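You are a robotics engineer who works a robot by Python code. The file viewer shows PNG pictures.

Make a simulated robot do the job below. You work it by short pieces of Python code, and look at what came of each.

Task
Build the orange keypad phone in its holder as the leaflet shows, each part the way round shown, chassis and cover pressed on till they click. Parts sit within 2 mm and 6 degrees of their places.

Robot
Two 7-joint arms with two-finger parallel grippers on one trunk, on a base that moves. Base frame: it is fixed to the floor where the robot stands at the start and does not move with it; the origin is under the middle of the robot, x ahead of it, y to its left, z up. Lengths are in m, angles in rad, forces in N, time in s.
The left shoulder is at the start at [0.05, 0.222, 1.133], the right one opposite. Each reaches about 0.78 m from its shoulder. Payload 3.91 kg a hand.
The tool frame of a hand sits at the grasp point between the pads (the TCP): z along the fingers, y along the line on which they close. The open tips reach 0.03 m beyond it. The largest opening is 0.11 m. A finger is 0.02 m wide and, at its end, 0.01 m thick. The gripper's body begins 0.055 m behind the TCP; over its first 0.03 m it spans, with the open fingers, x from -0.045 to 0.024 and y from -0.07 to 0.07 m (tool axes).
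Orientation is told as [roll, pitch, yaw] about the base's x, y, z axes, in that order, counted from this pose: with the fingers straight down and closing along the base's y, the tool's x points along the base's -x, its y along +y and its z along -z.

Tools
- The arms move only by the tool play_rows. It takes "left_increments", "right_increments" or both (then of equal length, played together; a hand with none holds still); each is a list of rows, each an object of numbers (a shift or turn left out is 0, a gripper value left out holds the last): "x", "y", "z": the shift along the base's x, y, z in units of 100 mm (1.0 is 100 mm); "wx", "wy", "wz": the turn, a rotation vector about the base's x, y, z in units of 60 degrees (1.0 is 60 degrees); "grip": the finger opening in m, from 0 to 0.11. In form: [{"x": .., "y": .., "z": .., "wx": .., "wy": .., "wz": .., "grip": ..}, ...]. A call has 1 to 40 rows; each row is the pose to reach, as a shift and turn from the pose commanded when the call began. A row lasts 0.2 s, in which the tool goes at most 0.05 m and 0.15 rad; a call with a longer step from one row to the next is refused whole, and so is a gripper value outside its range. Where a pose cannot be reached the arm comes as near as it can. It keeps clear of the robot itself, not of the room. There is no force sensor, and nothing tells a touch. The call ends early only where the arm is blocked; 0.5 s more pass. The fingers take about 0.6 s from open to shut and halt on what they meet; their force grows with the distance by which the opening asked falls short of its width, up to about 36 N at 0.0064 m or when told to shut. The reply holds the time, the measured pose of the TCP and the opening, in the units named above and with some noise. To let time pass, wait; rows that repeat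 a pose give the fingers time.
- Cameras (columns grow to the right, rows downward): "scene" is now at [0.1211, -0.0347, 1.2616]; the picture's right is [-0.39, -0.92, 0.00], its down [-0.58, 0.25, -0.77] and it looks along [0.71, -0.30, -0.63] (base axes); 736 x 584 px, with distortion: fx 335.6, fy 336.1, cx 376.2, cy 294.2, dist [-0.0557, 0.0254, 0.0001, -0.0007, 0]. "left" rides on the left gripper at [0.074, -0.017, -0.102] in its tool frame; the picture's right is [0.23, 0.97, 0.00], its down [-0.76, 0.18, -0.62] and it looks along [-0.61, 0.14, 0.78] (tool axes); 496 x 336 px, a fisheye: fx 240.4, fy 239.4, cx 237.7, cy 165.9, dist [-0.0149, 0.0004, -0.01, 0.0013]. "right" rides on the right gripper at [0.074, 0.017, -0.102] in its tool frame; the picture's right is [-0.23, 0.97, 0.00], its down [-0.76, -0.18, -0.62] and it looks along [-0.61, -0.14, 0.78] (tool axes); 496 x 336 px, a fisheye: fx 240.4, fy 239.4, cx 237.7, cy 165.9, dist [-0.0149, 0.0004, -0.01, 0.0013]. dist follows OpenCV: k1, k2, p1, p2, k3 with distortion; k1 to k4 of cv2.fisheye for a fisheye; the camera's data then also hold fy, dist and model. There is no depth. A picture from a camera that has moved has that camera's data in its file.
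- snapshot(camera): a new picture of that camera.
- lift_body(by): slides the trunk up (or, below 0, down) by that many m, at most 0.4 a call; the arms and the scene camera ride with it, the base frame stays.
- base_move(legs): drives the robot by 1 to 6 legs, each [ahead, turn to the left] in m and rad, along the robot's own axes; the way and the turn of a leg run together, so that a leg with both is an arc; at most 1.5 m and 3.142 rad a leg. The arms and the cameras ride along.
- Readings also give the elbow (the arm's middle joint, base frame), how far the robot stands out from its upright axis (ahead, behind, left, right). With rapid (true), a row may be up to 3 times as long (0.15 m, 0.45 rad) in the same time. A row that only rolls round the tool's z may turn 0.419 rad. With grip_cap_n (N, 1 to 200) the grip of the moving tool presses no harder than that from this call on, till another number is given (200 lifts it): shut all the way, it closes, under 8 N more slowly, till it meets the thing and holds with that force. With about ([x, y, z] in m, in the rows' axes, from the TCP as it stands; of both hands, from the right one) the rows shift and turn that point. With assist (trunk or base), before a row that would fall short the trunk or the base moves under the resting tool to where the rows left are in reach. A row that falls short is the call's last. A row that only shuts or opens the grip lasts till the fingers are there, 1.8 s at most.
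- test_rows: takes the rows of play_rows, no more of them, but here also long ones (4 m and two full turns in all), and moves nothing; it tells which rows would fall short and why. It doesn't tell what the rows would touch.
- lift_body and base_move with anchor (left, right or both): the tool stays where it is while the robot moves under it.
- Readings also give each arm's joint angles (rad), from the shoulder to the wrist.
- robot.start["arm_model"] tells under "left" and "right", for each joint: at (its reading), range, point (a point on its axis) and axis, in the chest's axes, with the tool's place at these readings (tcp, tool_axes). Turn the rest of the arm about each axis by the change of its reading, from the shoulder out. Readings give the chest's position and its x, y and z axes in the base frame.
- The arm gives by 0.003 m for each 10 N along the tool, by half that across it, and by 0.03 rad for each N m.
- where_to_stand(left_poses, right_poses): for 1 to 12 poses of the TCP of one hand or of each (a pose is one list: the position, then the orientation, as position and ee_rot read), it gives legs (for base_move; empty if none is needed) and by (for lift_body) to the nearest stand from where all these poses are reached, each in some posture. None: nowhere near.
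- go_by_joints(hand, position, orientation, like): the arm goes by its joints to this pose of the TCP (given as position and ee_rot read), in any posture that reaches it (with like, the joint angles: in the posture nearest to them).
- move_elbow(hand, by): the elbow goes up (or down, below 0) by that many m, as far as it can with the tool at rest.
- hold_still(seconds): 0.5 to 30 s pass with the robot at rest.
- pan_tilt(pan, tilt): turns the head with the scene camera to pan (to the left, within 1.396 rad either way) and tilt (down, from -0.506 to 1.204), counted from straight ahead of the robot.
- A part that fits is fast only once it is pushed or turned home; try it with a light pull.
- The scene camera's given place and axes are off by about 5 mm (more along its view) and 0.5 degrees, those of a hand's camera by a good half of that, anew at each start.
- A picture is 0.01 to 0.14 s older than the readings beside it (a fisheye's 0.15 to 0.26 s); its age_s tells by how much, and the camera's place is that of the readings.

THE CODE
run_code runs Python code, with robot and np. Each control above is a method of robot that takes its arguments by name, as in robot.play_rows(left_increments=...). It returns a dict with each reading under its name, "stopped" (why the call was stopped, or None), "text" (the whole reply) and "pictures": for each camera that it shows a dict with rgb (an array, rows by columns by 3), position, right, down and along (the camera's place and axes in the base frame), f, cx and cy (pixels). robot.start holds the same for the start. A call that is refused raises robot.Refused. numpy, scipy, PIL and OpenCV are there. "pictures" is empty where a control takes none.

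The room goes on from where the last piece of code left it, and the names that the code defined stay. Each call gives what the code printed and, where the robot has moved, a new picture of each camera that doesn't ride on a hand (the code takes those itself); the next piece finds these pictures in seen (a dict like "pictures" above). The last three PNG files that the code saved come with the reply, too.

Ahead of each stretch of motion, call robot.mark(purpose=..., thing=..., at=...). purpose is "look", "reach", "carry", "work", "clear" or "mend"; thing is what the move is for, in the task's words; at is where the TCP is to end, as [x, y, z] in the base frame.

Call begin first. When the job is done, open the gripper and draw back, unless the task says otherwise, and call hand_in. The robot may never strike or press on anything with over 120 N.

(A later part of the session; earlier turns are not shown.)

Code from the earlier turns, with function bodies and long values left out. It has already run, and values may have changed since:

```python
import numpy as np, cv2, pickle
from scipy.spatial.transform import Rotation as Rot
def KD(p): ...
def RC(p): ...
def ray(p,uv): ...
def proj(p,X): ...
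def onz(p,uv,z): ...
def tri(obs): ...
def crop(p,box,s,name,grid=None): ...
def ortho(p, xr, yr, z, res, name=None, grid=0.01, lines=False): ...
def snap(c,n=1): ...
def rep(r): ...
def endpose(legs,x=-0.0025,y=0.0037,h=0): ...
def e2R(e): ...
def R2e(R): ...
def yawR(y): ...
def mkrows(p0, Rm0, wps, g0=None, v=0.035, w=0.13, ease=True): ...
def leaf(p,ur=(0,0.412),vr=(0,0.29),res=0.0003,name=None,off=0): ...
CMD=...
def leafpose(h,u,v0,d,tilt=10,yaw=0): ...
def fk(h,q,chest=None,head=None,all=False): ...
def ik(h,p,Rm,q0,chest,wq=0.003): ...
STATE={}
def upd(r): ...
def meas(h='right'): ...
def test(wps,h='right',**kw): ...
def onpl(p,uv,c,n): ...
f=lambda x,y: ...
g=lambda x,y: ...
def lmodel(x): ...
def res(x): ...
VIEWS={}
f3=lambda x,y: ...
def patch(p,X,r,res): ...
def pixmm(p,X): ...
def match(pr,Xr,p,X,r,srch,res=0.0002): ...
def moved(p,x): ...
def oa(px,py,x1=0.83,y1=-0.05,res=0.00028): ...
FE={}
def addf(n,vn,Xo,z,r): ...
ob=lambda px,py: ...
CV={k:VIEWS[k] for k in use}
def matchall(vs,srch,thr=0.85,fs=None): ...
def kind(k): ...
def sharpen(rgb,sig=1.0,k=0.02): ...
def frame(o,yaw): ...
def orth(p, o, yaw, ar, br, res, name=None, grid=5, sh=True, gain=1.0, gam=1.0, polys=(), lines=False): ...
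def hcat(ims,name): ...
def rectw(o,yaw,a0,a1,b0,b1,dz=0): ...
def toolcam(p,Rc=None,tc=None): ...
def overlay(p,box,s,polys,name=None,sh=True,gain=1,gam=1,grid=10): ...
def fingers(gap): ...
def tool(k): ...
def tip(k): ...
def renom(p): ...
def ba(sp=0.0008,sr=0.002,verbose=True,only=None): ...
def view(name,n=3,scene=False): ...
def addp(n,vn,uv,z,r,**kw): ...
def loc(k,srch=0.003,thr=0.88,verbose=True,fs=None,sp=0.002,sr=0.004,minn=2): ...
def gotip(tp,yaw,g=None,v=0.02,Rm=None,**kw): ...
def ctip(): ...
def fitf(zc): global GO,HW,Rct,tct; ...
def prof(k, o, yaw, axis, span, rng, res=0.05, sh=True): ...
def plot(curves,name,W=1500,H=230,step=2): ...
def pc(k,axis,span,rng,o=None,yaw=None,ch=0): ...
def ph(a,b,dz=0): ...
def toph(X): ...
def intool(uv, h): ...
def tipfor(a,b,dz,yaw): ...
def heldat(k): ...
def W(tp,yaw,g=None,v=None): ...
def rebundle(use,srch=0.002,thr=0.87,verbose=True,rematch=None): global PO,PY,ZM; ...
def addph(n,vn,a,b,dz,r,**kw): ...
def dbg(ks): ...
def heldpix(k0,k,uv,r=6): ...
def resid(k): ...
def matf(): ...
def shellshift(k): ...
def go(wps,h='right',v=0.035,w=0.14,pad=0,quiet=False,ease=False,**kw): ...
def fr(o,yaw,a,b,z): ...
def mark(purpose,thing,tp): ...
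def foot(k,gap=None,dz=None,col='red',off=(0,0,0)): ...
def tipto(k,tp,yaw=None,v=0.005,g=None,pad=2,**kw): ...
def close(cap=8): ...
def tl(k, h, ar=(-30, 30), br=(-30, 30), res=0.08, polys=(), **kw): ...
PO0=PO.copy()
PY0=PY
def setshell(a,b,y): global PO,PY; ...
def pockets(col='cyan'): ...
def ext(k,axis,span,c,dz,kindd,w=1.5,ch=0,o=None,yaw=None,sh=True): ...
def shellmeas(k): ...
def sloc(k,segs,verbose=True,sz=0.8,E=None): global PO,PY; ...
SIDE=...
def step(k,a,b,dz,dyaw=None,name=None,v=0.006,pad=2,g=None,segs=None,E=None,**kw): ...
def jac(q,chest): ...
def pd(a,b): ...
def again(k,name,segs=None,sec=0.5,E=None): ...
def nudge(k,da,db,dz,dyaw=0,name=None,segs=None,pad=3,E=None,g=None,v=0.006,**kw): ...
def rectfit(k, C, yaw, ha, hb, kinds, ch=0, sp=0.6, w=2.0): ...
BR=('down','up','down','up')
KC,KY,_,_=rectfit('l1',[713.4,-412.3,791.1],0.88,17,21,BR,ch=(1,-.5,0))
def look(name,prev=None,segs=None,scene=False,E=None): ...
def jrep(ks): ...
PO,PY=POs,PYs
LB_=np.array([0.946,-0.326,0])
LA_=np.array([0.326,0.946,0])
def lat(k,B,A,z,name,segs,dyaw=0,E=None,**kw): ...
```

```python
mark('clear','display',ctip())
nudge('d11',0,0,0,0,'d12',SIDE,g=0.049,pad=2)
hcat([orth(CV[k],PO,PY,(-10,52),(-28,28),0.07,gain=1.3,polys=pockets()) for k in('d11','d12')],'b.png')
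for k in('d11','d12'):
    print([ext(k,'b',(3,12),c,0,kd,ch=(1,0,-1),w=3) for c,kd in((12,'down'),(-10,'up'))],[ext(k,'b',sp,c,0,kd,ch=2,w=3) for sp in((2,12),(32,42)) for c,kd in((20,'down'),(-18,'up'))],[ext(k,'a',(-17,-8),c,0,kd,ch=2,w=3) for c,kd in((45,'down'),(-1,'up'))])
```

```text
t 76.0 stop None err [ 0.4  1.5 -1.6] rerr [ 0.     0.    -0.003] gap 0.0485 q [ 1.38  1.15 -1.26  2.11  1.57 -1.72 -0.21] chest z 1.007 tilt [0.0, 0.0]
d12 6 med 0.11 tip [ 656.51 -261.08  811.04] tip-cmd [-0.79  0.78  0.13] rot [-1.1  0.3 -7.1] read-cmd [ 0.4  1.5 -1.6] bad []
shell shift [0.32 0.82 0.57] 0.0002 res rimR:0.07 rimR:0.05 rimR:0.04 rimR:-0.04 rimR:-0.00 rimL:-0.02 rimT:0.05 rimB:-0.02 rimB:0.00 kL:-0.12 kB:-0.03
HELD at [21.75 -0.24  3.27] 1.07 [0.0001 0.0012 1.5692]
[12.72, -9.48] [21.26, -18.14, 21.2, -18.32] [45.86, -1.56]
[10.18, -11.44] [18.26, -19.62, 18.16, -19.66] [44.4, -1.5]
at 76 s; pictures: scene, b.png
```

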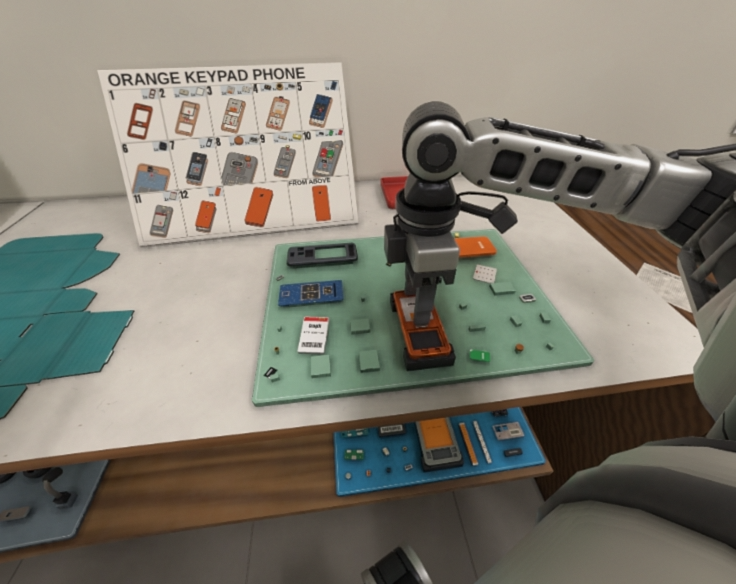

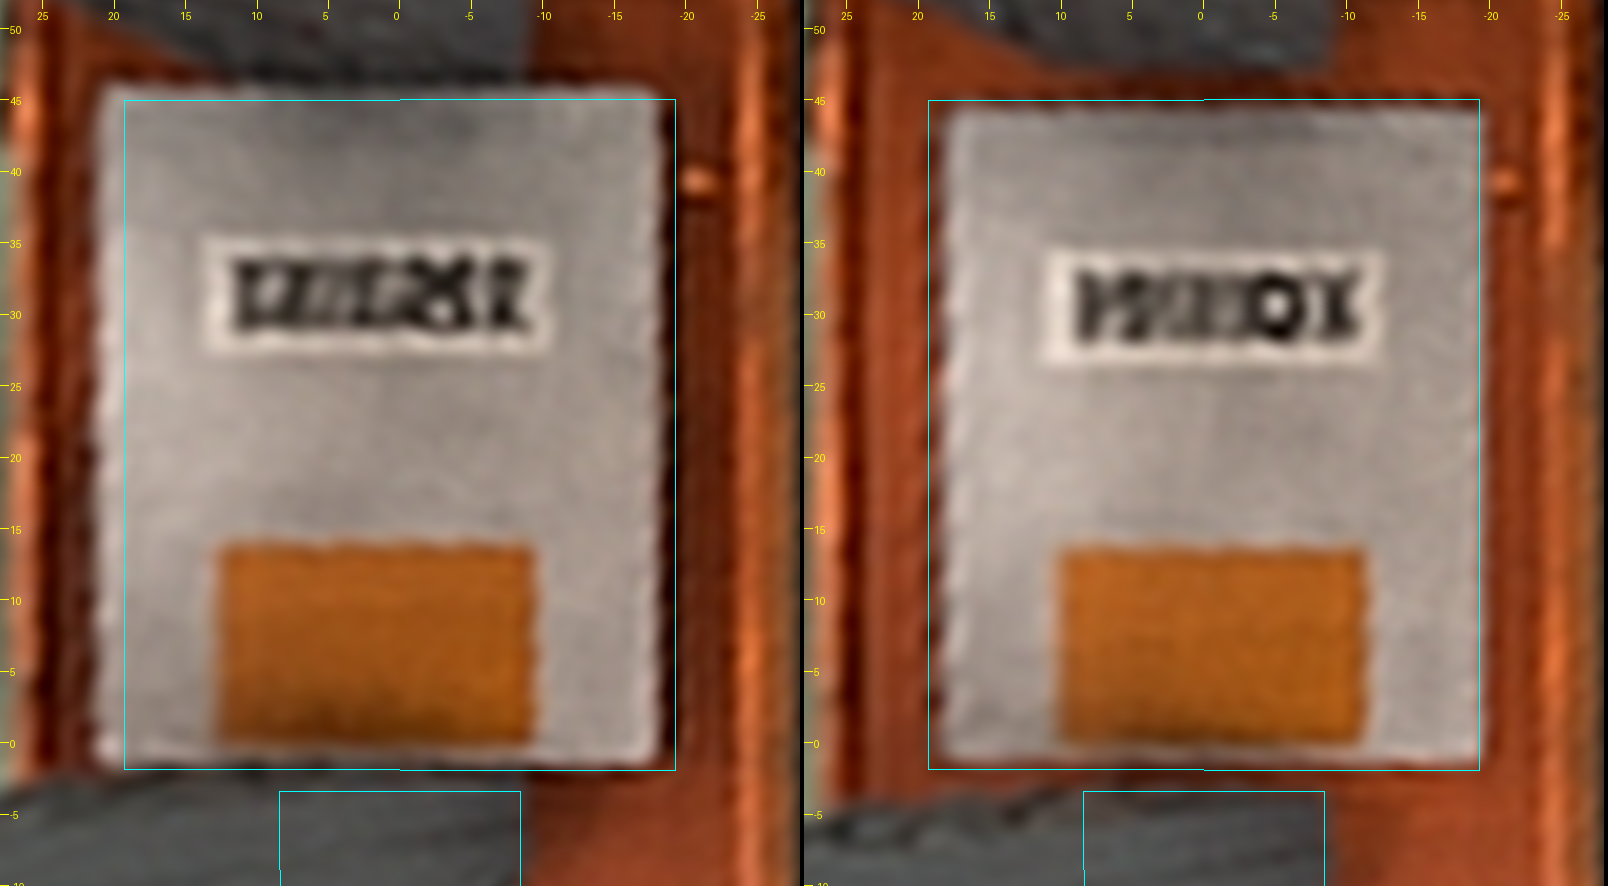

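```python
KY=0.89; c=ctip(); t=fr(KC,KY,4,0,798)
w=[W(c+[0,0,10],CMD['right'][1],v=0.01),W(c+[8,-20,22],PY+np.pi/2-0.1),W(t+[-5,10,18],KY+0.04),W(t+[0,0,5],KY,v=0.012),W(t,KY)]
print(test(w)); mark('reach','keypad',t)
go(w,pad=2); look('k1'); crop(VIEWS['k1'],(0,0,496,230),3,'a.png',50)
C,y,_,_=rectfit('k1',KC,KY,16.9,20.8,BR,ch=(1,-.5,0))
orth(CV['k1'],KC/1000,KY,(-45,45),(-45,45),0.1,'b.png',polys=foot('k1',dz=790)+[(rectw(KC/1000,KY,-16.9,16.9,-20.8,20.8),'cyan')])
```

```text
every row is in reach
t 78.3 stop None err [ 1.6  2.7 -0.5] rerr [ 0.003 -0.001  0.004] gap 0.0485 q [ 1.3   1.4  -1.22  1.79  1.54 -1.65 -0.26] chest z 1.007 tilt [0.0, 0.0]
k1 4 med 0.02 tip [ 717.11 -405.97  798.2 ] tip-cmd [0.78 2.61 0.2 ] rot [-0.1 -2.9  4.7] read-cmd [ 1.6  2.7 -0.5] bad []
k1 C [ 713.81 -411.66  791.1 ] yaw 0.8977 size 33.52 41.64 {'+a': (16.78, 16.74), '-a': (-16.71, -16.81), '+b': (20.81, 20.81), '-b': (-20.78, -20.88)}
at 78 s; pictures: scene, a.png, b.png
```

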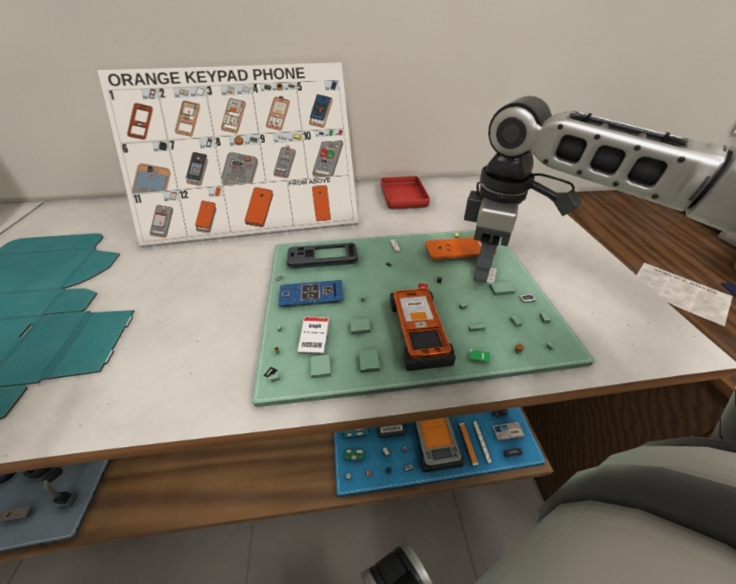

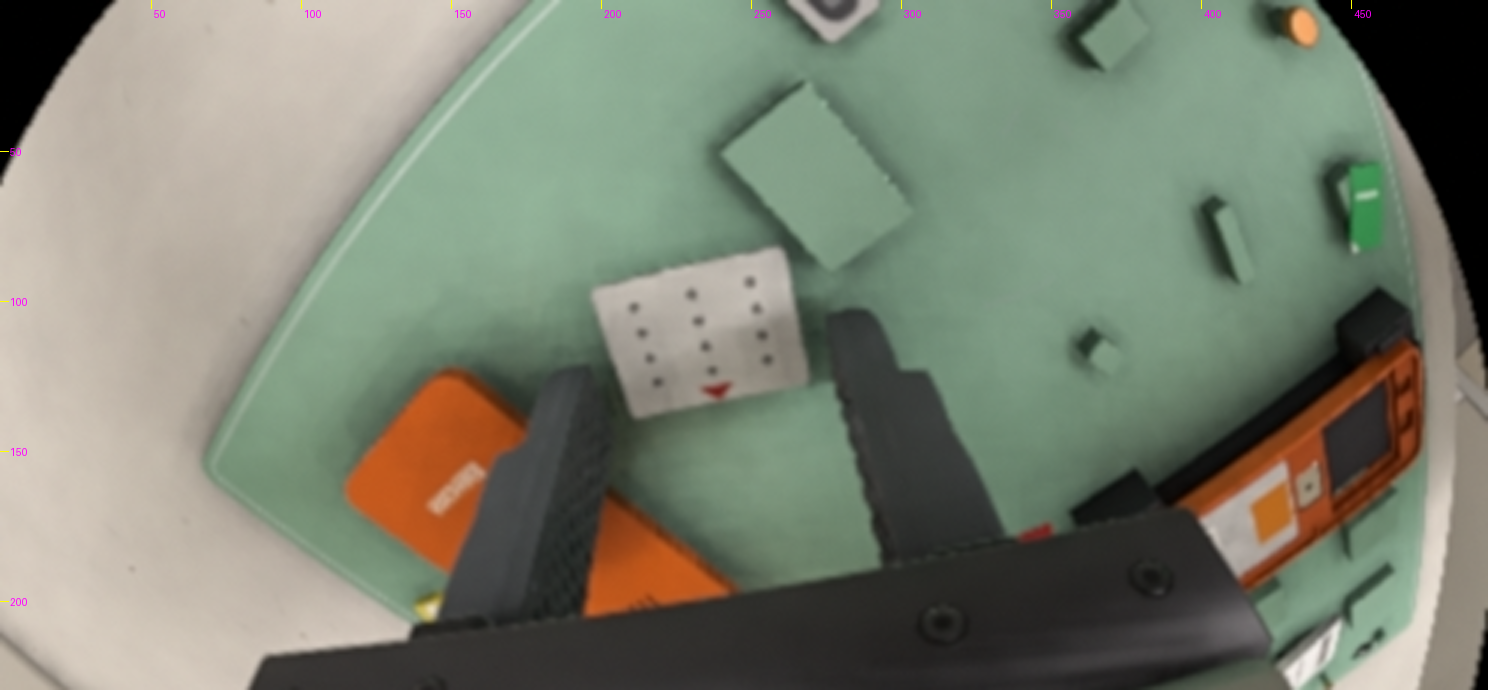

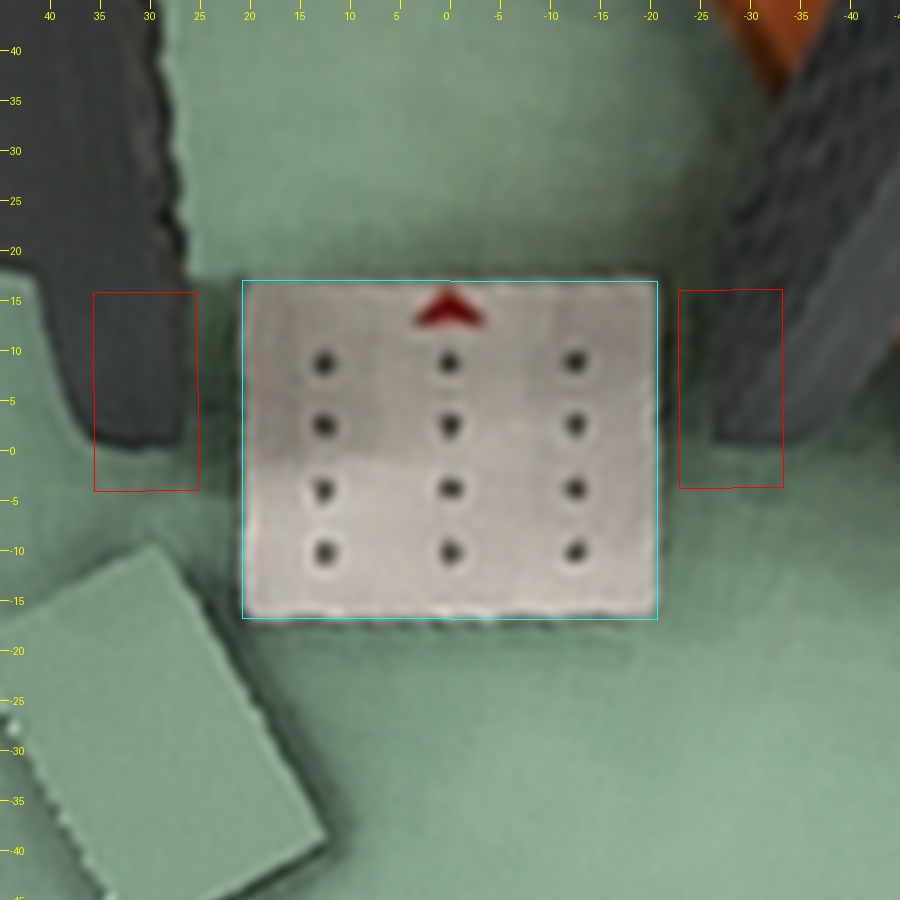

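```python
KY=0.897
tipto('k1',fr(KC,KY,1.5,0,789.4),yaw=KY,v=0.005,pad=2); look('k2','k1')
```

```text
move [-2.37 -4.55 -8.8 ]
t 79.4 stop None err [ 0.5  0.6 -1.1] rerr [ 0.003 -0.001  0.002] gap 0.0485 q [ 1.27  1.41 -1.23  1.8   1.54 -1.62 -0.28] chest z 1.007 tilt [0.0, 0.0]
k2 4 med 0.13 tip [ 714.74 -410.88  787.89] tip-cmd [ 0.78  2.25 -1.31] rot [5.6 0.9 5.9] read-cmd [ 0.5  0.6 -1.1] bad []
at 79 s; pictures: scene
```

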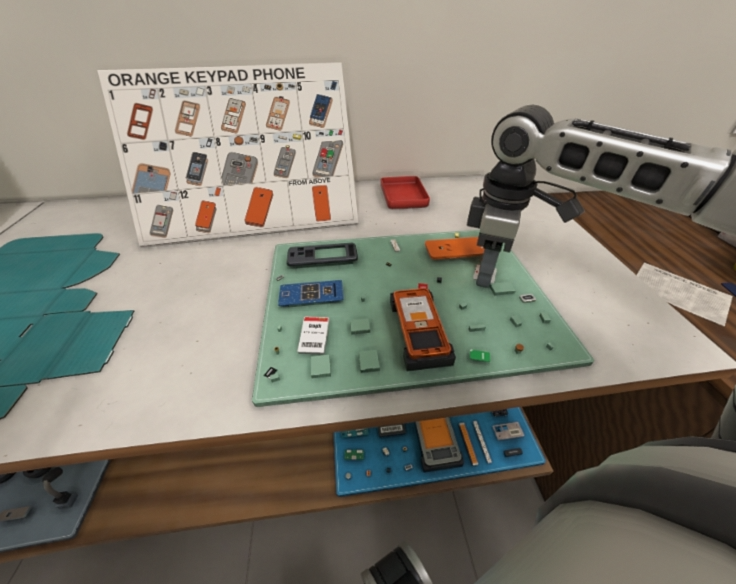

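```python
close(8); view('k3')
def dots(k,z,o=None,yaw=0):
    out=[]
    for a in(8.8,2.5,-3.9,-10.2):
        for b in(12.55,0,-12.55):
            oo=np.array([0,0,z/1000]) if o is None else np.array([o[0],o[1],z])/1000
            A,B=a+dots.off[0],b+dots.off[1]
            A2=ext(k,'a',(B-.7,B+.7),A,0,'min',w=2.2,o=oo,yaw=yaw); B2=ext(k,'b',(A2-.7,A2+.7),B,0,'min',w=2.2,o=oo,yaw=yaw); out.append((a,b,A2,B2))
    D=np.array(out,float); M=np.zeros((24,4)); M[0::2]=np.c_[np.ones(12),np.zeros(12),D[:,0],-D[:,1]]; M[1::2]=np.c_[np.zeros(12),np.ones(12),D[:,1],D[:,0]]
    x=np.linalg.lstsq(M,D[:,2:].ravel(),rcond=None)[0]; return x.round(4)
dots.off=(0,0)
for k in('k1','l1'): print(k,dots(k,791.1,KC,KY))
tl('k3',2.0,(-25,25),(-32,32),0.07,name='a.png',lines=True)
dots.off=(-1,0); print(dots('k3_t',2.0)); rectfit('k3_t',[-1,0,2.0],0,16.8,20.8,BR,ch=(1,-.5,0))
```

```text
t 80.4 stop None err [ 0.5  0.6 -1.1] rerr [ 0.003 -0.001  0.002] gap 0.0412 q [ 1.27  1.41 -1.23  1.8   1.54 -1.62 -0.28] chest z 1.007 tilt [0.0, 0.0]
k1 [-0.0519 -0.0391  1.002  -0.0035]
l1 [-0.0854 -0.0826  0.9995  0.0011]
[-0.4566  0.095   1.0025  0.0047]
k3_t C [-0.35  0.1   2.  ] yaw 0.0013 size 33.66 41.94 {'+a': (16.8, 16.86), '-a': (-16.78, -16.88), '+b': (20.9, 21.06), '-b': (-20.87, -21.05)}
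at 80 s; pictures: scene, a.png
```

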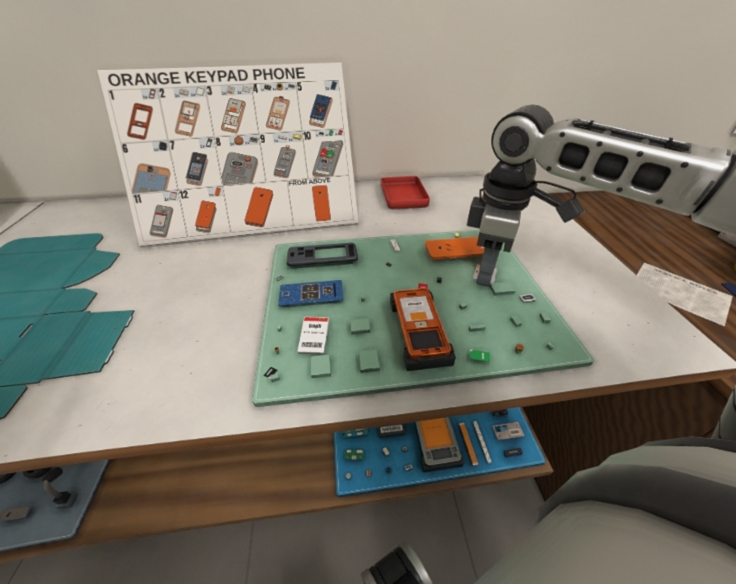

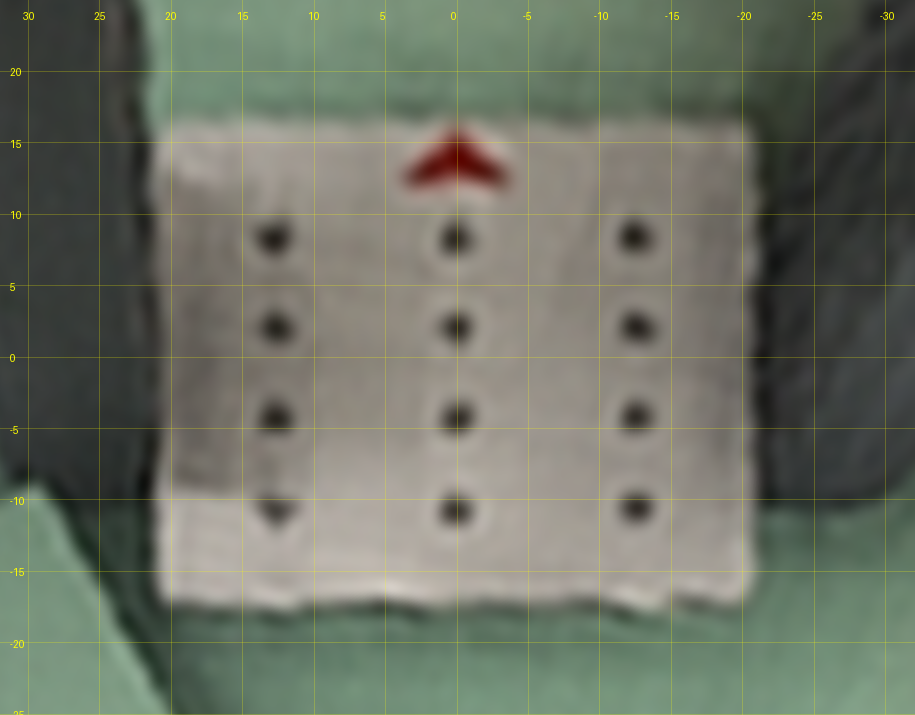

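```python
for n in FE:
    if n.startswith('k_'): FE[n]['gone']=True
HELD=np.array([0.5,0.1,-2.25]); setshell(0.35,0.55,0); GY=PY-0.002
BIAS=np.array([-0.7,0.4,0.0])
c=ctip(); t=tipfor(-33.1,0,5.5,GY)-BIAS
mark('carry','keypad',t)
go([W(c+[0,0,14],CMD['right'][1],v=0.014),W(c+[-12,16,40],KY-0.13,v=0.033),W(t+[4,-6,14],GY+0.04),W(t+[0,0,4],GY,v=0.012),W(t,GY,v=0.002)],pad=2)
look('k4'); crop(VIEWS['k4'],(0,0,496,230),3,'a.png',50)
hcat([orth(CV['k4'],PO,PY,(-66,40),(-36,36),0.11,gain=1.3,polys=pockets()),tl('k4',2.25,(-25,25),(-32,32),0.08,lines=True,gain=1.3)],'b.png')
print(dots('k4_t',2.25),heldat('k4'))
```

```text
t 83.5 stop None err [ 1.1  1.2 -0.8] rerr [-0.001  0.002  0.003] gap 0.0412 q [ 1.36  1.19 -1.23  2.31  1.61 -1.73  1.53] chest z 1.0083 tilt [0.0, 0.0]
k4 13 med 0.17 tip [ 603.04 -252.25  814.95] tip-cmd [-0.52  0.41  0.05] rot [-1.1 -2.2  1. ] read-cmd [ 1.1  1.2 -0.8] bad []
[-0.5427  0.0911  0.9985 -0.0008] (array([-32.93,   0.04,   7.8 ]), np.float64(5.55), array([-0.0007, -0.0024, -0.001 ]))
at 84 s; pictures: scene, a.png, b.png
```

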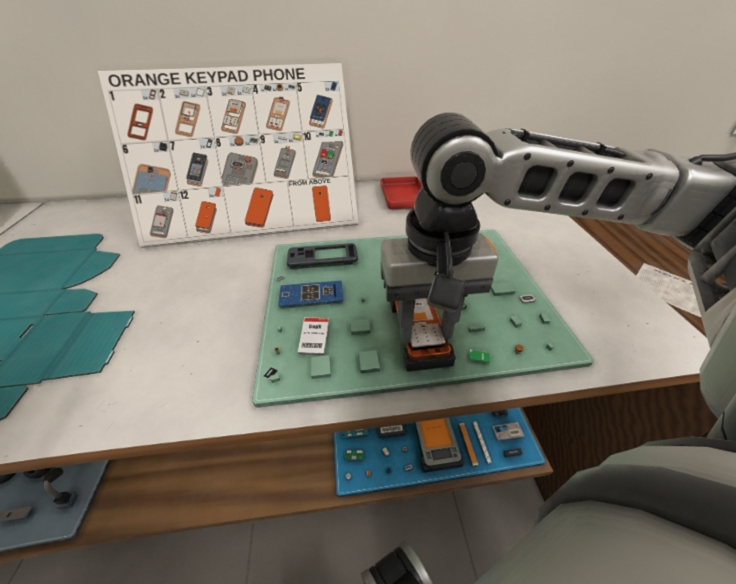

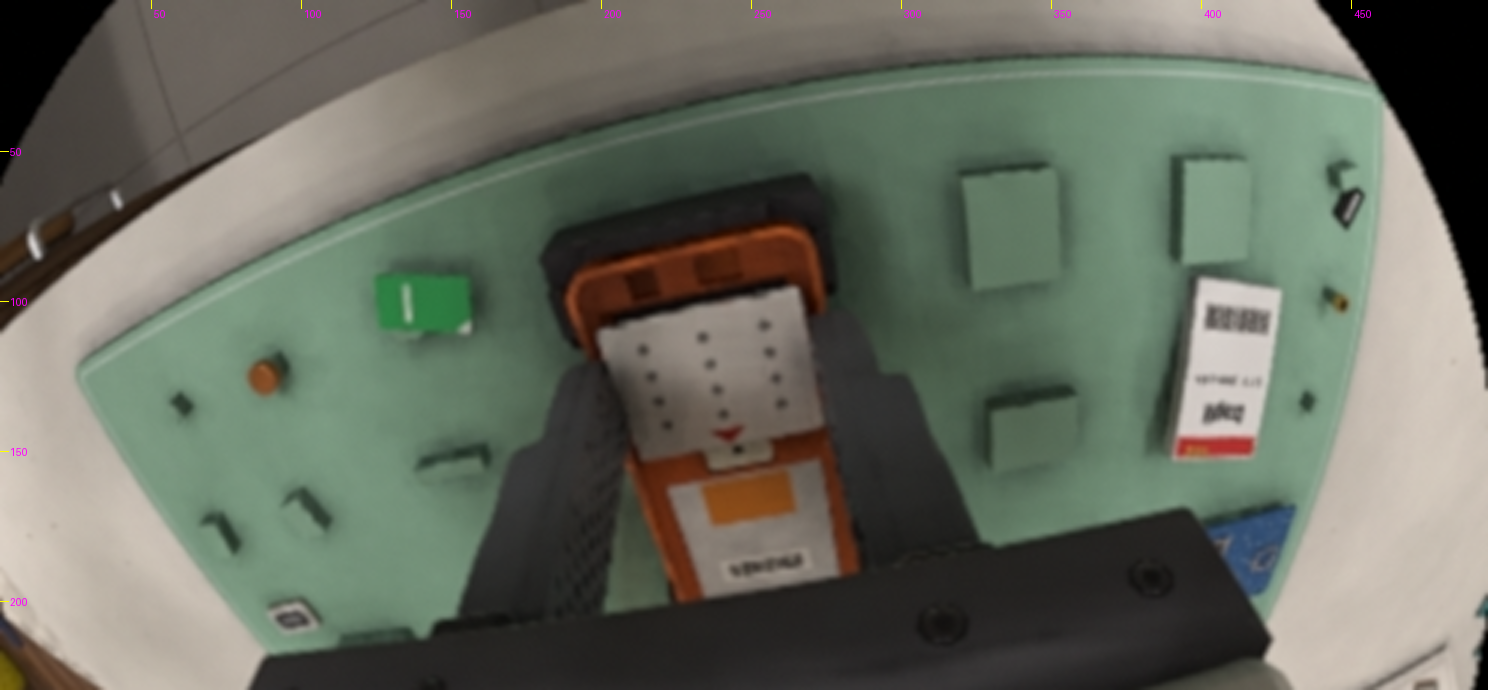

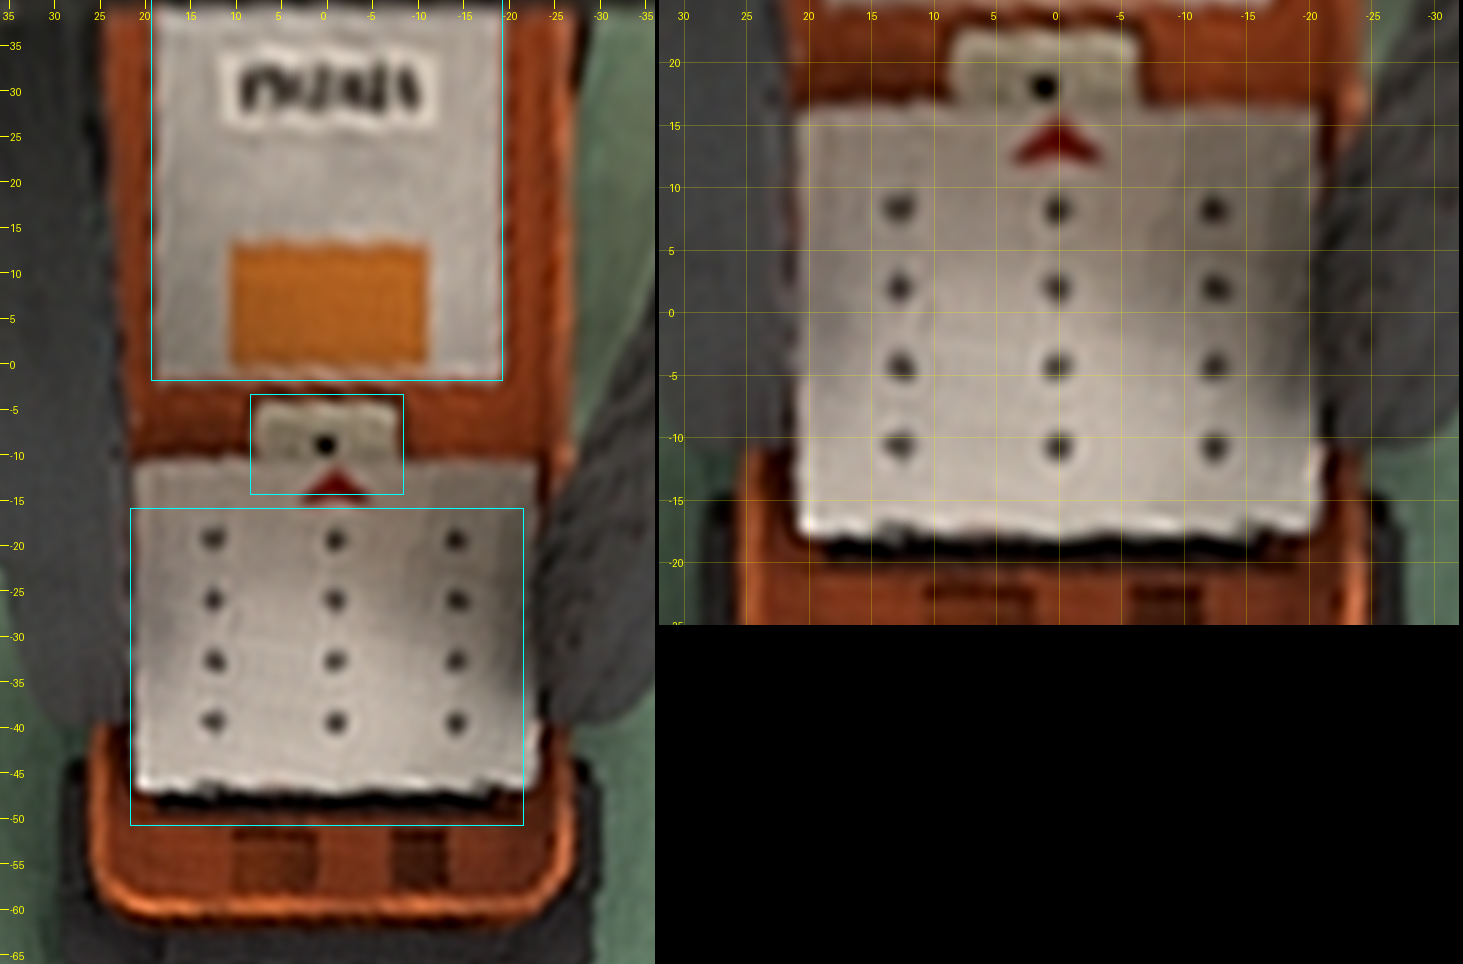

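```python
HELD=np.array([0.5,0.1,-2.15])
FRONT=[('rimB',-17,0),('rimB',0,17),('rimR',-53,-43),('rimL',-53,-43),('rimR',-5,12),('rimR',12,28)]
sloc('k4',FRONT,sz=0.3); print(heldat('k4'))
# check of the parallax: navi dot and tab edge from the side (d12,l4) and from the front
print('front', ext('k4','a',(-.6,.6),-8.8,-0.6,'min'),ext('k4','a',(-8,8),13.5,-0.85,'down',ch=(1,0,-1)),ext('k4','a',(-8,8),0,-0.85,'up',ch=(1,0,-1)),ext('k4','b',(2,11),10.8,-0.85,'down',ch=(1,0,-1)),ext('k4','b',(2,11),-11,-0.85,'up',ch=(1,0,-1)))
POs,PYs=PO.copy(),PY; sloc('d12',SIDE,verbose=False)
print('side',ext('d12','a',(-8,8),13.5,-0.85,'down',ch=(1,0,-1)),ext('d12','a',(-8,8),0,-0.85,'up',ch=(1,0,-1)),ext('d12','b',(2,11),10.8,-0.85,'down',ch=(1,0,-1)),ext('d12','b',(2,11),-11,-0.85,'up',ch=(1,0,-1)))
PO,PY=POs,PYs
```

```text
shell shift [0.36 0.41 0.1 ] 0.0015 res rimB:0.02 rimB:-0.02 rimR:-0.05 rimL:0.04 rimR:0.04 rimR:-0.04
(array([-32.94,   0.23,   7.6 ]), np.float64(5.45), array([-0.0007, -0.0024, -0.0024]))
front -8.68 13.74 0.52 10.8 -11.04
side 13.62 0.04 10.72 -11.06
at 84 s; pictures: none, as the robot has not moved
```

```python
import functools
_sloc=sloc
SZ=0.3
def sloc(k,segs,verbose=True,sz=None,E=None): return _sloc(k,segs,verbose,SZ if sz is None else sz,E)
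nudge('k4',-0.15,-0.15,-3.0,0.0,'k5',FRONT,v=0.0016)
```

```text
t 84.6 stop None err [ 0.9  0.8 -2.5] rerr [-0.001  0.002  0.003] gap 0.0412 q [ 1.35  1.19 -1.23  2.32  1.6  -1.72  1.53] chest z 1.0083 tilt [0.0, 0.0]
k5 12 med 0.21 tip [ 602.7  -252.98  811.78] tip-cmd [-0.69 -0.2  -0.12] rot [-0.6 -3.3  1.7] read-cmd [ 0.9  0.8 -2.5] bad []
shell shift [0.31 0.42 0.15] 0.0015 res rimB:-0.01 rimB:0.01 rimR:-0.03 rimL:0.02 rimR:0.03 rimR:-0.02
HELD at [-33.1   -0.55   4.38] 2.23 [-0.     -0.0033 -0.0018]
at 85 s; pictures: scene
```

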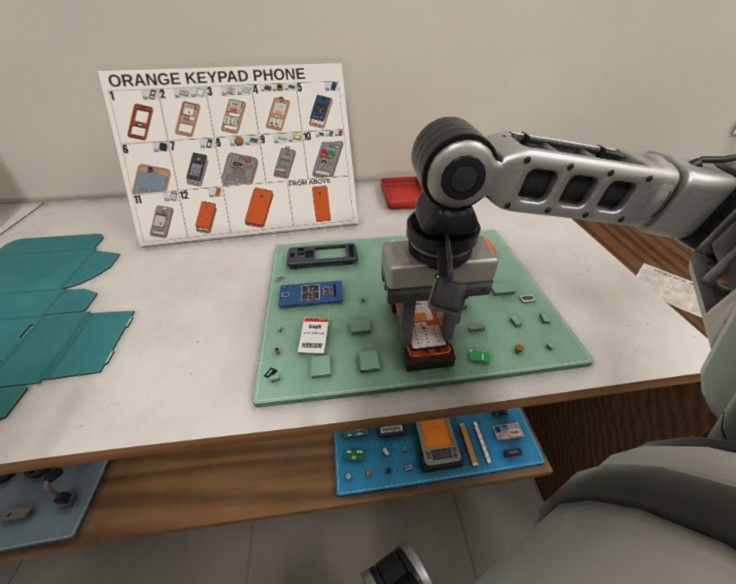

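```python
lat('k5',0.0,0.8,0.65,'k6',FRONT)
```

```text
t 85.5 stop None err [-0.8  1.2 -1.4] rerr [-0.001  0.002  0.003] gap 0.0412 q [ 1.35  1.19 -1.23  2.31  1.6  -1.72  1.53] chest z 1.0083 tilt [0.0, 0.0]
k6 12 med 0.17 tip [ 603.07 -251.99  811.81] tip-cmd [-0.58  0.04 -0.74] rot [-0.9 -2.4  1.8] read-cmd [-0.8  1.2 -1.4] bad []
shell shift [0.34 0.48 0.2 ] 0.0013 res rimB:-0.00 rimB:0.00 rimR:-0.03 rimL:0.02 rimR:0.02 rimR:-0.02
HELD at [-32.94   0.42   4.36] 2.21 [-0.0004 -0.0025 -0.0015]
  moved B,A,z [0.02 1.06 0.03]
at 86 s; pictures: scene
```

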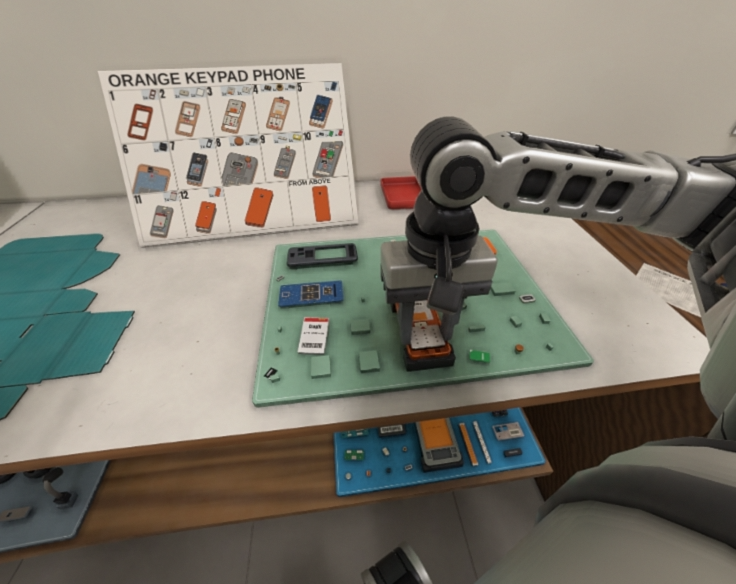

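```python
def lean(k,da,db,name,segs,dz=0,E=None,pad=3):
    # shift the tips by (da,db) mm by leaning about the TCP
    o,ea,eb=frame(PO,PY); Rn=Rot.from_rotvec(ea*db/30-eb*da/30).as_matrix()@CMD['right'][1]
    go([(CMD['right'][0]+[0,0,dz/1000],Rn,None)],pad=pad); look(name,k,segs,E=E)
    dv=pd(tool(k),tool(name)); print('  moved B,A,z',np.round([dv[:3]@LB_,dv[:3]@LA_,dv[2]],2),'rot',dv[3:].round(1))
lean('k6',0,-0.29,'k7',FRONT)
```

```text
t 86.4 stop None err [ 0.6  1.  -1.2] rerr [-0.001  0.003  0.003] gap 0.0412 q [ 1.35  1.18 -1.24  2.31  1.6  -1.74  1.54] chest z 1.0083 tilt [0.0, 0.0]
k7 12 med 0.18 tip [ 603.4  -250.96  812.85] tip-cmd [-0.2   1.35  0.29] rot [-0.2 -1.3  1.6] read-cmd [ 0.6  1.  -1.2] bad []
shell shift [0.36 0.52 0.11] 0.0021 res rimB:-0.01 rimB:0.01 rimR:0.03 rimL:-0.04 rimR:0.02 rimR:-0.01
HELD at [-32.81   1.5    5.48] 3.34 [-0.0096 -0.0014 -0.0025]
  moved B,A,z [-0.02  1.08  1.04] rot [-8.8  2.7 -0.2]
at 86 s; pictures: scene
```

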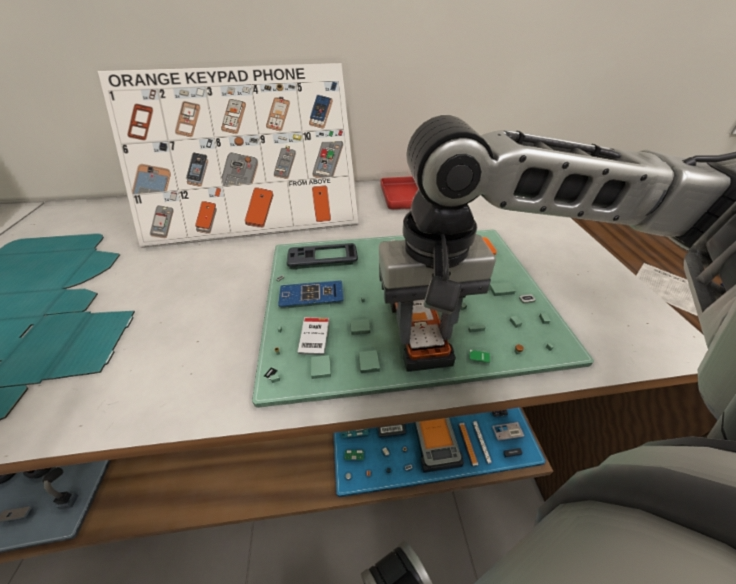

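```python
c6=VIEWS['k6']['cmd']
go([(c6[0]+(-0.3*LA_+[0,0,-0.5])/1000,c6[1],None)],pad=3); look('k8','k7',FRONT)
```

```text
t 87.3 stop None err [-0.3  2.  -2. ] rerr [-0.001  0.001  0.004] gap 0.0412 q [ 1.35  1.18 -1.23  2.32  1.6  -1.72  1.54] chest z 1.0083 tilt [0.0, 0.0]
k8 13 med 0.18 tip [ 602.44 -250.73  811.83] tip-cmd [-1.11  1.58 -0.22] rot [-0.3 -4.1  2.4] read-cmd [-0.3  2.  -2. ] bad []
shell shift [0.37 0.37 0.11] 0.0022 res rimB:0.00 rimB:-0.00 rimR:0.01 rimL:0.00 rimR:-0.03 rimR:0.02
HELD at [-33.81   1.69   4.46] 2.31 [ 0.0005 -0.0041 -0.0019]
at 87 s; pictures: scene
```

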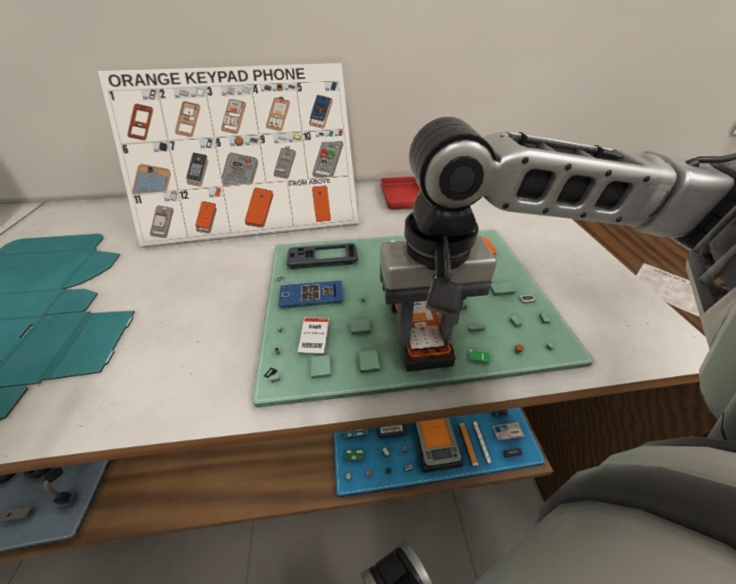

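```python
M_=np.array([LB_,LA_,[0,0,1]])
for s in [['n6','n8','n9','n10','n11'],['l4','l6','l7','l8','l9','l10','l11'],['d3','d4','d5','d6','d7','d8','d9','d10','d11'],['k4','k5','k6','k7','k8']]:
    c0=VIEWS[s[0]]['cmd'][0]
    for k in s:
        p=VIEWS[k]; print(k.ljust(4),'cmd',(M_@(p['cmd'][0]-c0)*1000).round(2),'true',(M_@(tool(k)[0]-c0)*1000).round(2),'err',(M_@(tool(k)[0]-p['cmd'][0])*1000).round(2),'read',(M_@(p['tcp']-c0)*1000).round(2),'rep',(M_@(p['rep']['position']-p['cmd'][1]@np.array([.0738,.0165,-.1025])-c0)*1000).round(2),p['t'])
    print()
```

```text
n6   cmd [0. 0. 0.] true [-1.52  0.09  0.26] err [-1.52  0.09  0.26] read [-0.98  0.06 -0.18] rep [1.39 2.14 0.72] 39.0
n8   cmd [1.45 1.04 0.21] true [0.71 1.1  0.41] err [-0.74  0.06  0.2 ] read [ 1.15  1.85 -0.28] rep [ 2.61  2.88 -0.98] 39.9
n9   cmd [ 0.83  1.11 -0.14] true [0.71 1.   0.43] err [-0.11 -0.11  0.57] read [ 1.09  1.72 -0.28] rep [ 2.61  2.88 -0.98] 40.8
n10  cmd [ 0.52  1.15 -0.14] true [-0.35  0.97 -0.58] err [-0.87 -0.18 -0.44] read [ 0.46  2.03 -1.48] rep [ 1.03  2.55 -1.48] 41.9
n11  cmd [ 0.75  1.28 -1.38] true [ 0.25  1.6  -0.66] err [-0.5   0.31  0.72] read [ 0.51  2.48 -2.68] rep [ 1.31  3.6  -1.48] 42.8

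l4   cmd [0. 0. 0.] true [-1.05  1.27  1.8 ] err [-1.05  1.27  1.8 ] read [-0.25  0.48 -0.1 ] rep [-1.45  1.96  0.1 ] 51.8
l6   cmd [-0.22 -1.16 -5.77] true [ 0.11 -0.78 -4.77] err [0.33 0.38 1.  ] read [ 1.02 -0.45 -5.8 ] rep [ 0.35 -0.49 -5.1 ] 53.1
l7   cmd [-1.09 -0.49 -6.57] true [-0.8  -0.15 -6.65] err [ 0.29  0.33 -0.08] read [-0.24 -0.46 -7.5 ] rep [ 0.3 -0.6 -8. ] 54.0
l8   cmd [-1.49 -0.17 -5.72] true [-1.79 -0.07 -5.73] err [-0.3   0.1  -0.01] read [-0.69  0.54 -7.1 ] rep [-1.38 -0.02 -6.2 ] 55.3
l9   cmd [-1.18  0.08 -6.62] true [-1.39  0.87 -6.74] err [-0.22  0.79 -0.12] read [-1.93  0.75 -7.7 ] rep [-1.2  1.  -8. ] 56.1
l10  cmd [-0.99 -0.5  -6.47] true [-1.42  0.85 -6.7 ] err [-0.43  1.35 -0.23] read [-1.93  0.75 -7.7 ] rep [-1.2  1.  -8. ] 57.0
l11  cmd [-1.12 -0.27 -5.57] true [-1.41 -0.17 -5.68] err [-0.29  0.09 -0.11] read [-1.42  0.19 -7.1 ] rep [-1.13 -0.14 -7.7 ] 57.9

d3   cmd [0. 0. 0.] true [0.62 1.   0.04] err [0.62 1.   0.04] read [ 0.09  1.85 -1.51] rep [ 0.84  0.17 -1.11] 68.0
d4   cmd [-0.19 -0.38 -1.7 ] true [ 0.37  0.94 -2.06] err [ 0.56  1.32 -0.36] read [ 0.5   1.57 -3.21] rep [ 0.54  0.19 -2.81] 68.9
d5   cmd [-0.36 -0.92 -2.9 ] true [-0.59 -0.17 -1.86] err [-0.23  0.75  1.04] read [ 0.51  0.62 -2.91] rep [ 0.14  0.01 -3.01] 69.8
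d6   cmd [-0.05 -0.67 -3.2 ] true [-0.6   0.61 -3.53] err [-0.55  1.27 -0.33] read [-1.36  0.82 -4.11] rep [-1.24  1.23 -4.51] 70.7
d7   cmd [ 0.53 -0.78 -3.1 ] true [-0.55  0.5  -3.47] err [-1.08  1.28 -0.37] read [-1.32  0.73 -4.01] rep [-1.2   1.13 -4.41] 71.6
d8   cmd [ 0.37 -0.75 -2.4 ] true [-0.52  0.45 -2.49] err [-0.89  1.2  -0.09] read [ 0.35  0.78 -3.21] rep [-0.94 -0.26 -3.31] 72.5
d9   cmd [ 0.95 -0.91 -3.1 ] true [-0.56  0.47 -2.52] err [-1.52  1.39  0.58] read [ 0.23  0.84 -3.21] rep [-0.97 -0.16 -3.41] 73.4
d10  cmd [ 0.85 -0.88 -3.45] true [-0.56 -0.64 -2.51] err [-1.41  0.24  0.94] read [-0.68 -0.53 -3.91] rep [-1.92 -0.17 -3.01] 74.3
d11  cmd [ 1.5  -0.38 -2.8 ] true [ 0.54  0.21 -2.64] err [-0.96  0.59  0.16] read [ 1.36  1.23 -4.41] rep [ 1.02  0.84 -4.41] 75.2

k4   cmd [0. 0. 0.] true [-0.7   0.23  0.05] err [-0.7   0.23  0.05] read [ 0.7   1.47 -0.8 ] rep [ 1.98  1.18 -0.1 ] 83.5
k5   cmd [-0.12 -0.17 -3.  ] true [-0.81 -0.6  -3.12] err [-0.68 -0.42 -0.12] read [ 0.48  0.87 -5.5 ] rep [ 0.88  1.02 -4.  ] 84.6
k6   cmd [-0.12  0.63 -2.35] true [-0.76  0.48 -3.09] err [-0.64 -0.15 -0.74] read [-1.33  1.51 -3.7 ] rep [ 0.09  0.22 -3.6 ] 85.5
k7   cmd [-0.12  0.63 -2.35] true [-0.79  1.84 -2.06] err [-0.67  1.21  0.29] read [ 0.06  1.78 -3.6 ] rep [ 0.46  2.91 -2.73] 86.4
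k8   cmd [-0.12  0.33 -2.85] true [-1.81  1.43 -3.07] err [-1.68  1.1  -0.22] read [-1.02  2.15 -4.8 ] rep [ 0.01  2.62 -4.2 ] 87.3
at 87 s; pictures: none, as the robot has not moved
```

```python
SER=[]
def rel(k):
    # store the held point in the shell's frame right after the fit
    hp,tz,e=heldat(k); p=VIEWS[k]; p['hp']=np.array([hp[0],hp[1],tz]); p['ey']=e[2]
    c=p['cmd']; X=(c[0]+c[1][:,2]*.03)*1000+c[1]@HELD; _,ea,eb=frame(PO0,PY0)
    p['cp']=np.array([X@ea,X@eb,X[2]+HELD[2]]); return p['hp']
def aim(k,a,b,dz,name,segs,E=None,dyaw=None,w_last=1.5,v=0.006,force=False):
    ws=np.array([1.0]*(len(SER)-1)+[w_last]); off=np.average([VIEWS[j]['hp']-VIEWS[j]['cp'] for j in SER],axis=0,weights=ws)
    d=np.array([a,b,dz])-off-VIEWS[k]['cp']; _,ea,eb=frame(PO0,PY0); D=d[0]*ea+d[1]*eb+[0,0,d[2]]
    Rn=CMD['right'][1]
    if dyaw is not None:
        ey=(dyaw-VIEWS[k]['ey']+np.pi)%(2*np.pi)-np.pi
        if abs(ey)>0.006: Rn=Rot.from_rotvec([0,0,ey]).as_matrix()@Rn; o_=CMD['right'][1]@HELD-Rn@HELD; D=D+[o_[0],o_[1],0]
    t=ctip()+D; wps=[W(t,Rn)]
    if np.linalg.norm(D)<1.15: wps=[W(t+[0,0,1.3],Rn),W(t,Rn)]
    print('aim',d.round(2),len(wps)); go(wps,v=v,pad=3,quiet=True); look(name,k,segs,E=E); rel(name); SER.append(name); print('tilt',STATE['chest axes'][2][:2])
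for k in['k4','k5','k6','k7','k8']:
    sloc(k,FRONT,verbose=False); rel(k); SER.append(k)
aim('k8',-33.1,0,2.6,'k9',FRONT)
```

```text
aim [ 0.08 -0.83  0.28] 2
k9 13 med 0.17 tip [ 603.4  -251.09  812.86] tip-cmd [-0.09  2.05  0.53] rot [-0.7 -3.   2.2] read-cmd [ 0.2  3.  -0.7] bad []
shell shift [0.38 0.43 0.12] 0.0023 res rimB:-0.02 rimB:0.02 rimR:0.01 rimL:-0.01 rimR:-0.01 rimR:0.01
HELD at [-32.81   1.44   5.49] 3.34 [-0.0002 -0.0031 -0.0021]
tilt [0.0, 0.0]
at 88 s; pictures: scene
```

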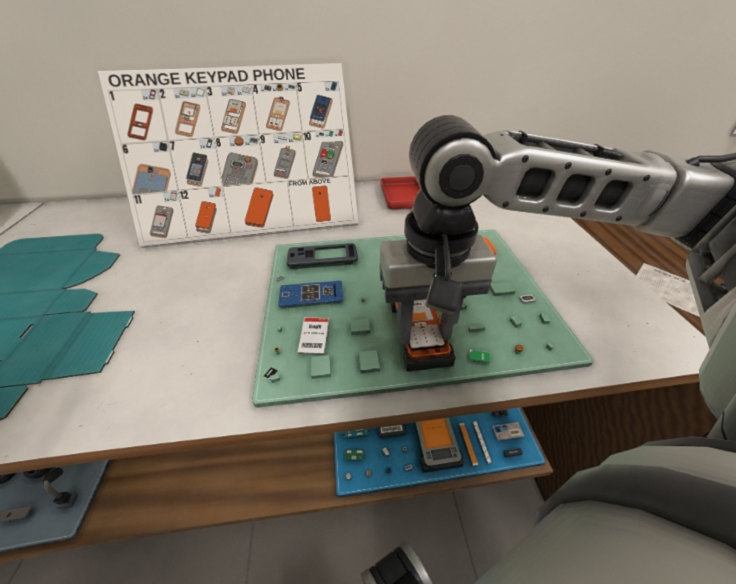

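```python
def aim(k,a,b,dz,name,segs,E=None,dyaw=None,K=0.7,v=0.006,Kz=None):
    off=None
    for j in SER:
        e=VIEWS[j]['hp']-VIEWS[j]['cp']; off=e if off is None else off+np.array([K,K,K if Kz is None else Kz])*(e-off)
    d=np.array([a,b,dz])-off-VIEWS[k]['cp']; _,ea,eb=frame(PO0,PY0); D=d[0]*ea+d[1]*eb+[0,0,d[2]]
    Rn=CMD['right'][1]
    if dyaw is not None:
        ey=(dyaw-VIEWS[k]['ey']+np.pi)%(2*np.pi)-np.pi
        if abs(ey)>0.006: Rn=Rot.from_rotvec([0,0,ey]).as_matrix()@Rn; o_=CMD['right'][1]@HELD-Rn@HELD; D=D+[o_[0],o_[1],0]
    print('aim',d.round(2)); go([W(ctip()+D,Rn)],v=v,pad=3,quiet=True); look(name,k,segs,E=E); rel(name); SER.append(name); print('tilt',STATE['chest axes'][2][:2],STATE['t'])
aim('k9',-33.1,0,2.4,'k10',FRONT)
```

```text
aim [-0.1  -1.21 -0.73]
k10 12 med 0.2 tip [ 602.72 -253.1   811.69] tip-cmd [-0.45  1.22  0.08] rot [-0.2 -3.7  1.9] read-cmd [ 0.8  0.4 -1.5] bad []
shell shift [0.31 0.42 0.15] 0.0014 res rimB:-0.00 rimB:0.00 rimR:-0.02 rimL:0.01 rimR:0.02 rimR:-0.01
HELD at [-33.06  -0.68   4.29] 2.14 [ 0.0004 -0.0037 -0.0015]
tilt [-0.0001, 0.0001] 89.3
at 89 s; pictures: scene
```

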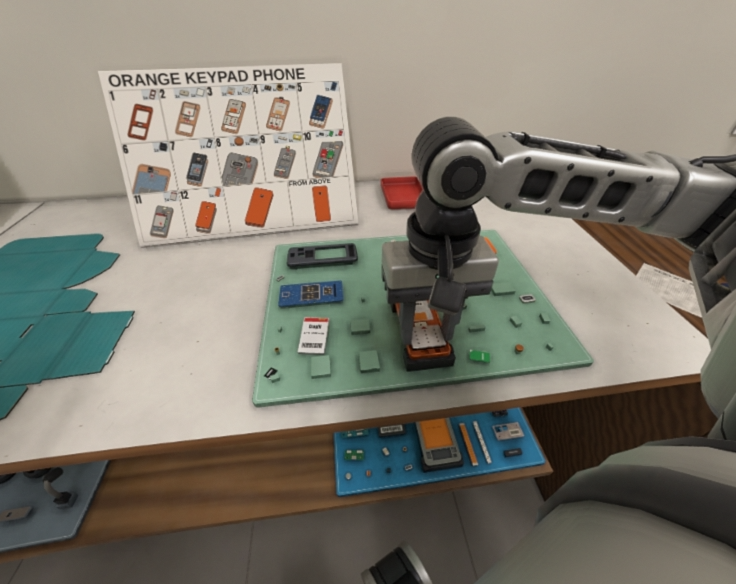

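```python
lat('k10',-0.1,0.75,0.0,'k11',FRONT); rel('k11'); SER.append('k11')
```

```text
t 90.2 stop None err [ 0.7 -0.3 -1.5] rerr [0.001 0.001 0.004] gap 0.0412 q [ 1.35  1.19 -1.23  2.32  1.6  -1.72  1.53] chest z 1.0083 tilt [-0.0001, 0.0001]
k11 12 med 0.19 tip [ 602.72 -253.11  811.7 ] tip-cmd [-0.6   0.47  0.09] rot [-0.3 -3.6  1.9] read-cmd [ 0.7 -0.3 -1.5] bad []
shell shift [0.31 0.42 0.14] 0.0007 res rimB:0.00 rimB:-0.00 rimR:0.00 rimL:-0.00 rimR:0.01 rimR:-0.01
HELD at [-33.06  -0.71   4.31] 2.16 [ 0.0003 -0.0036 -0.0008]
  moved B,A,z [ 0.   -0.01  0.01]
at 90 s; pictures: scene
```

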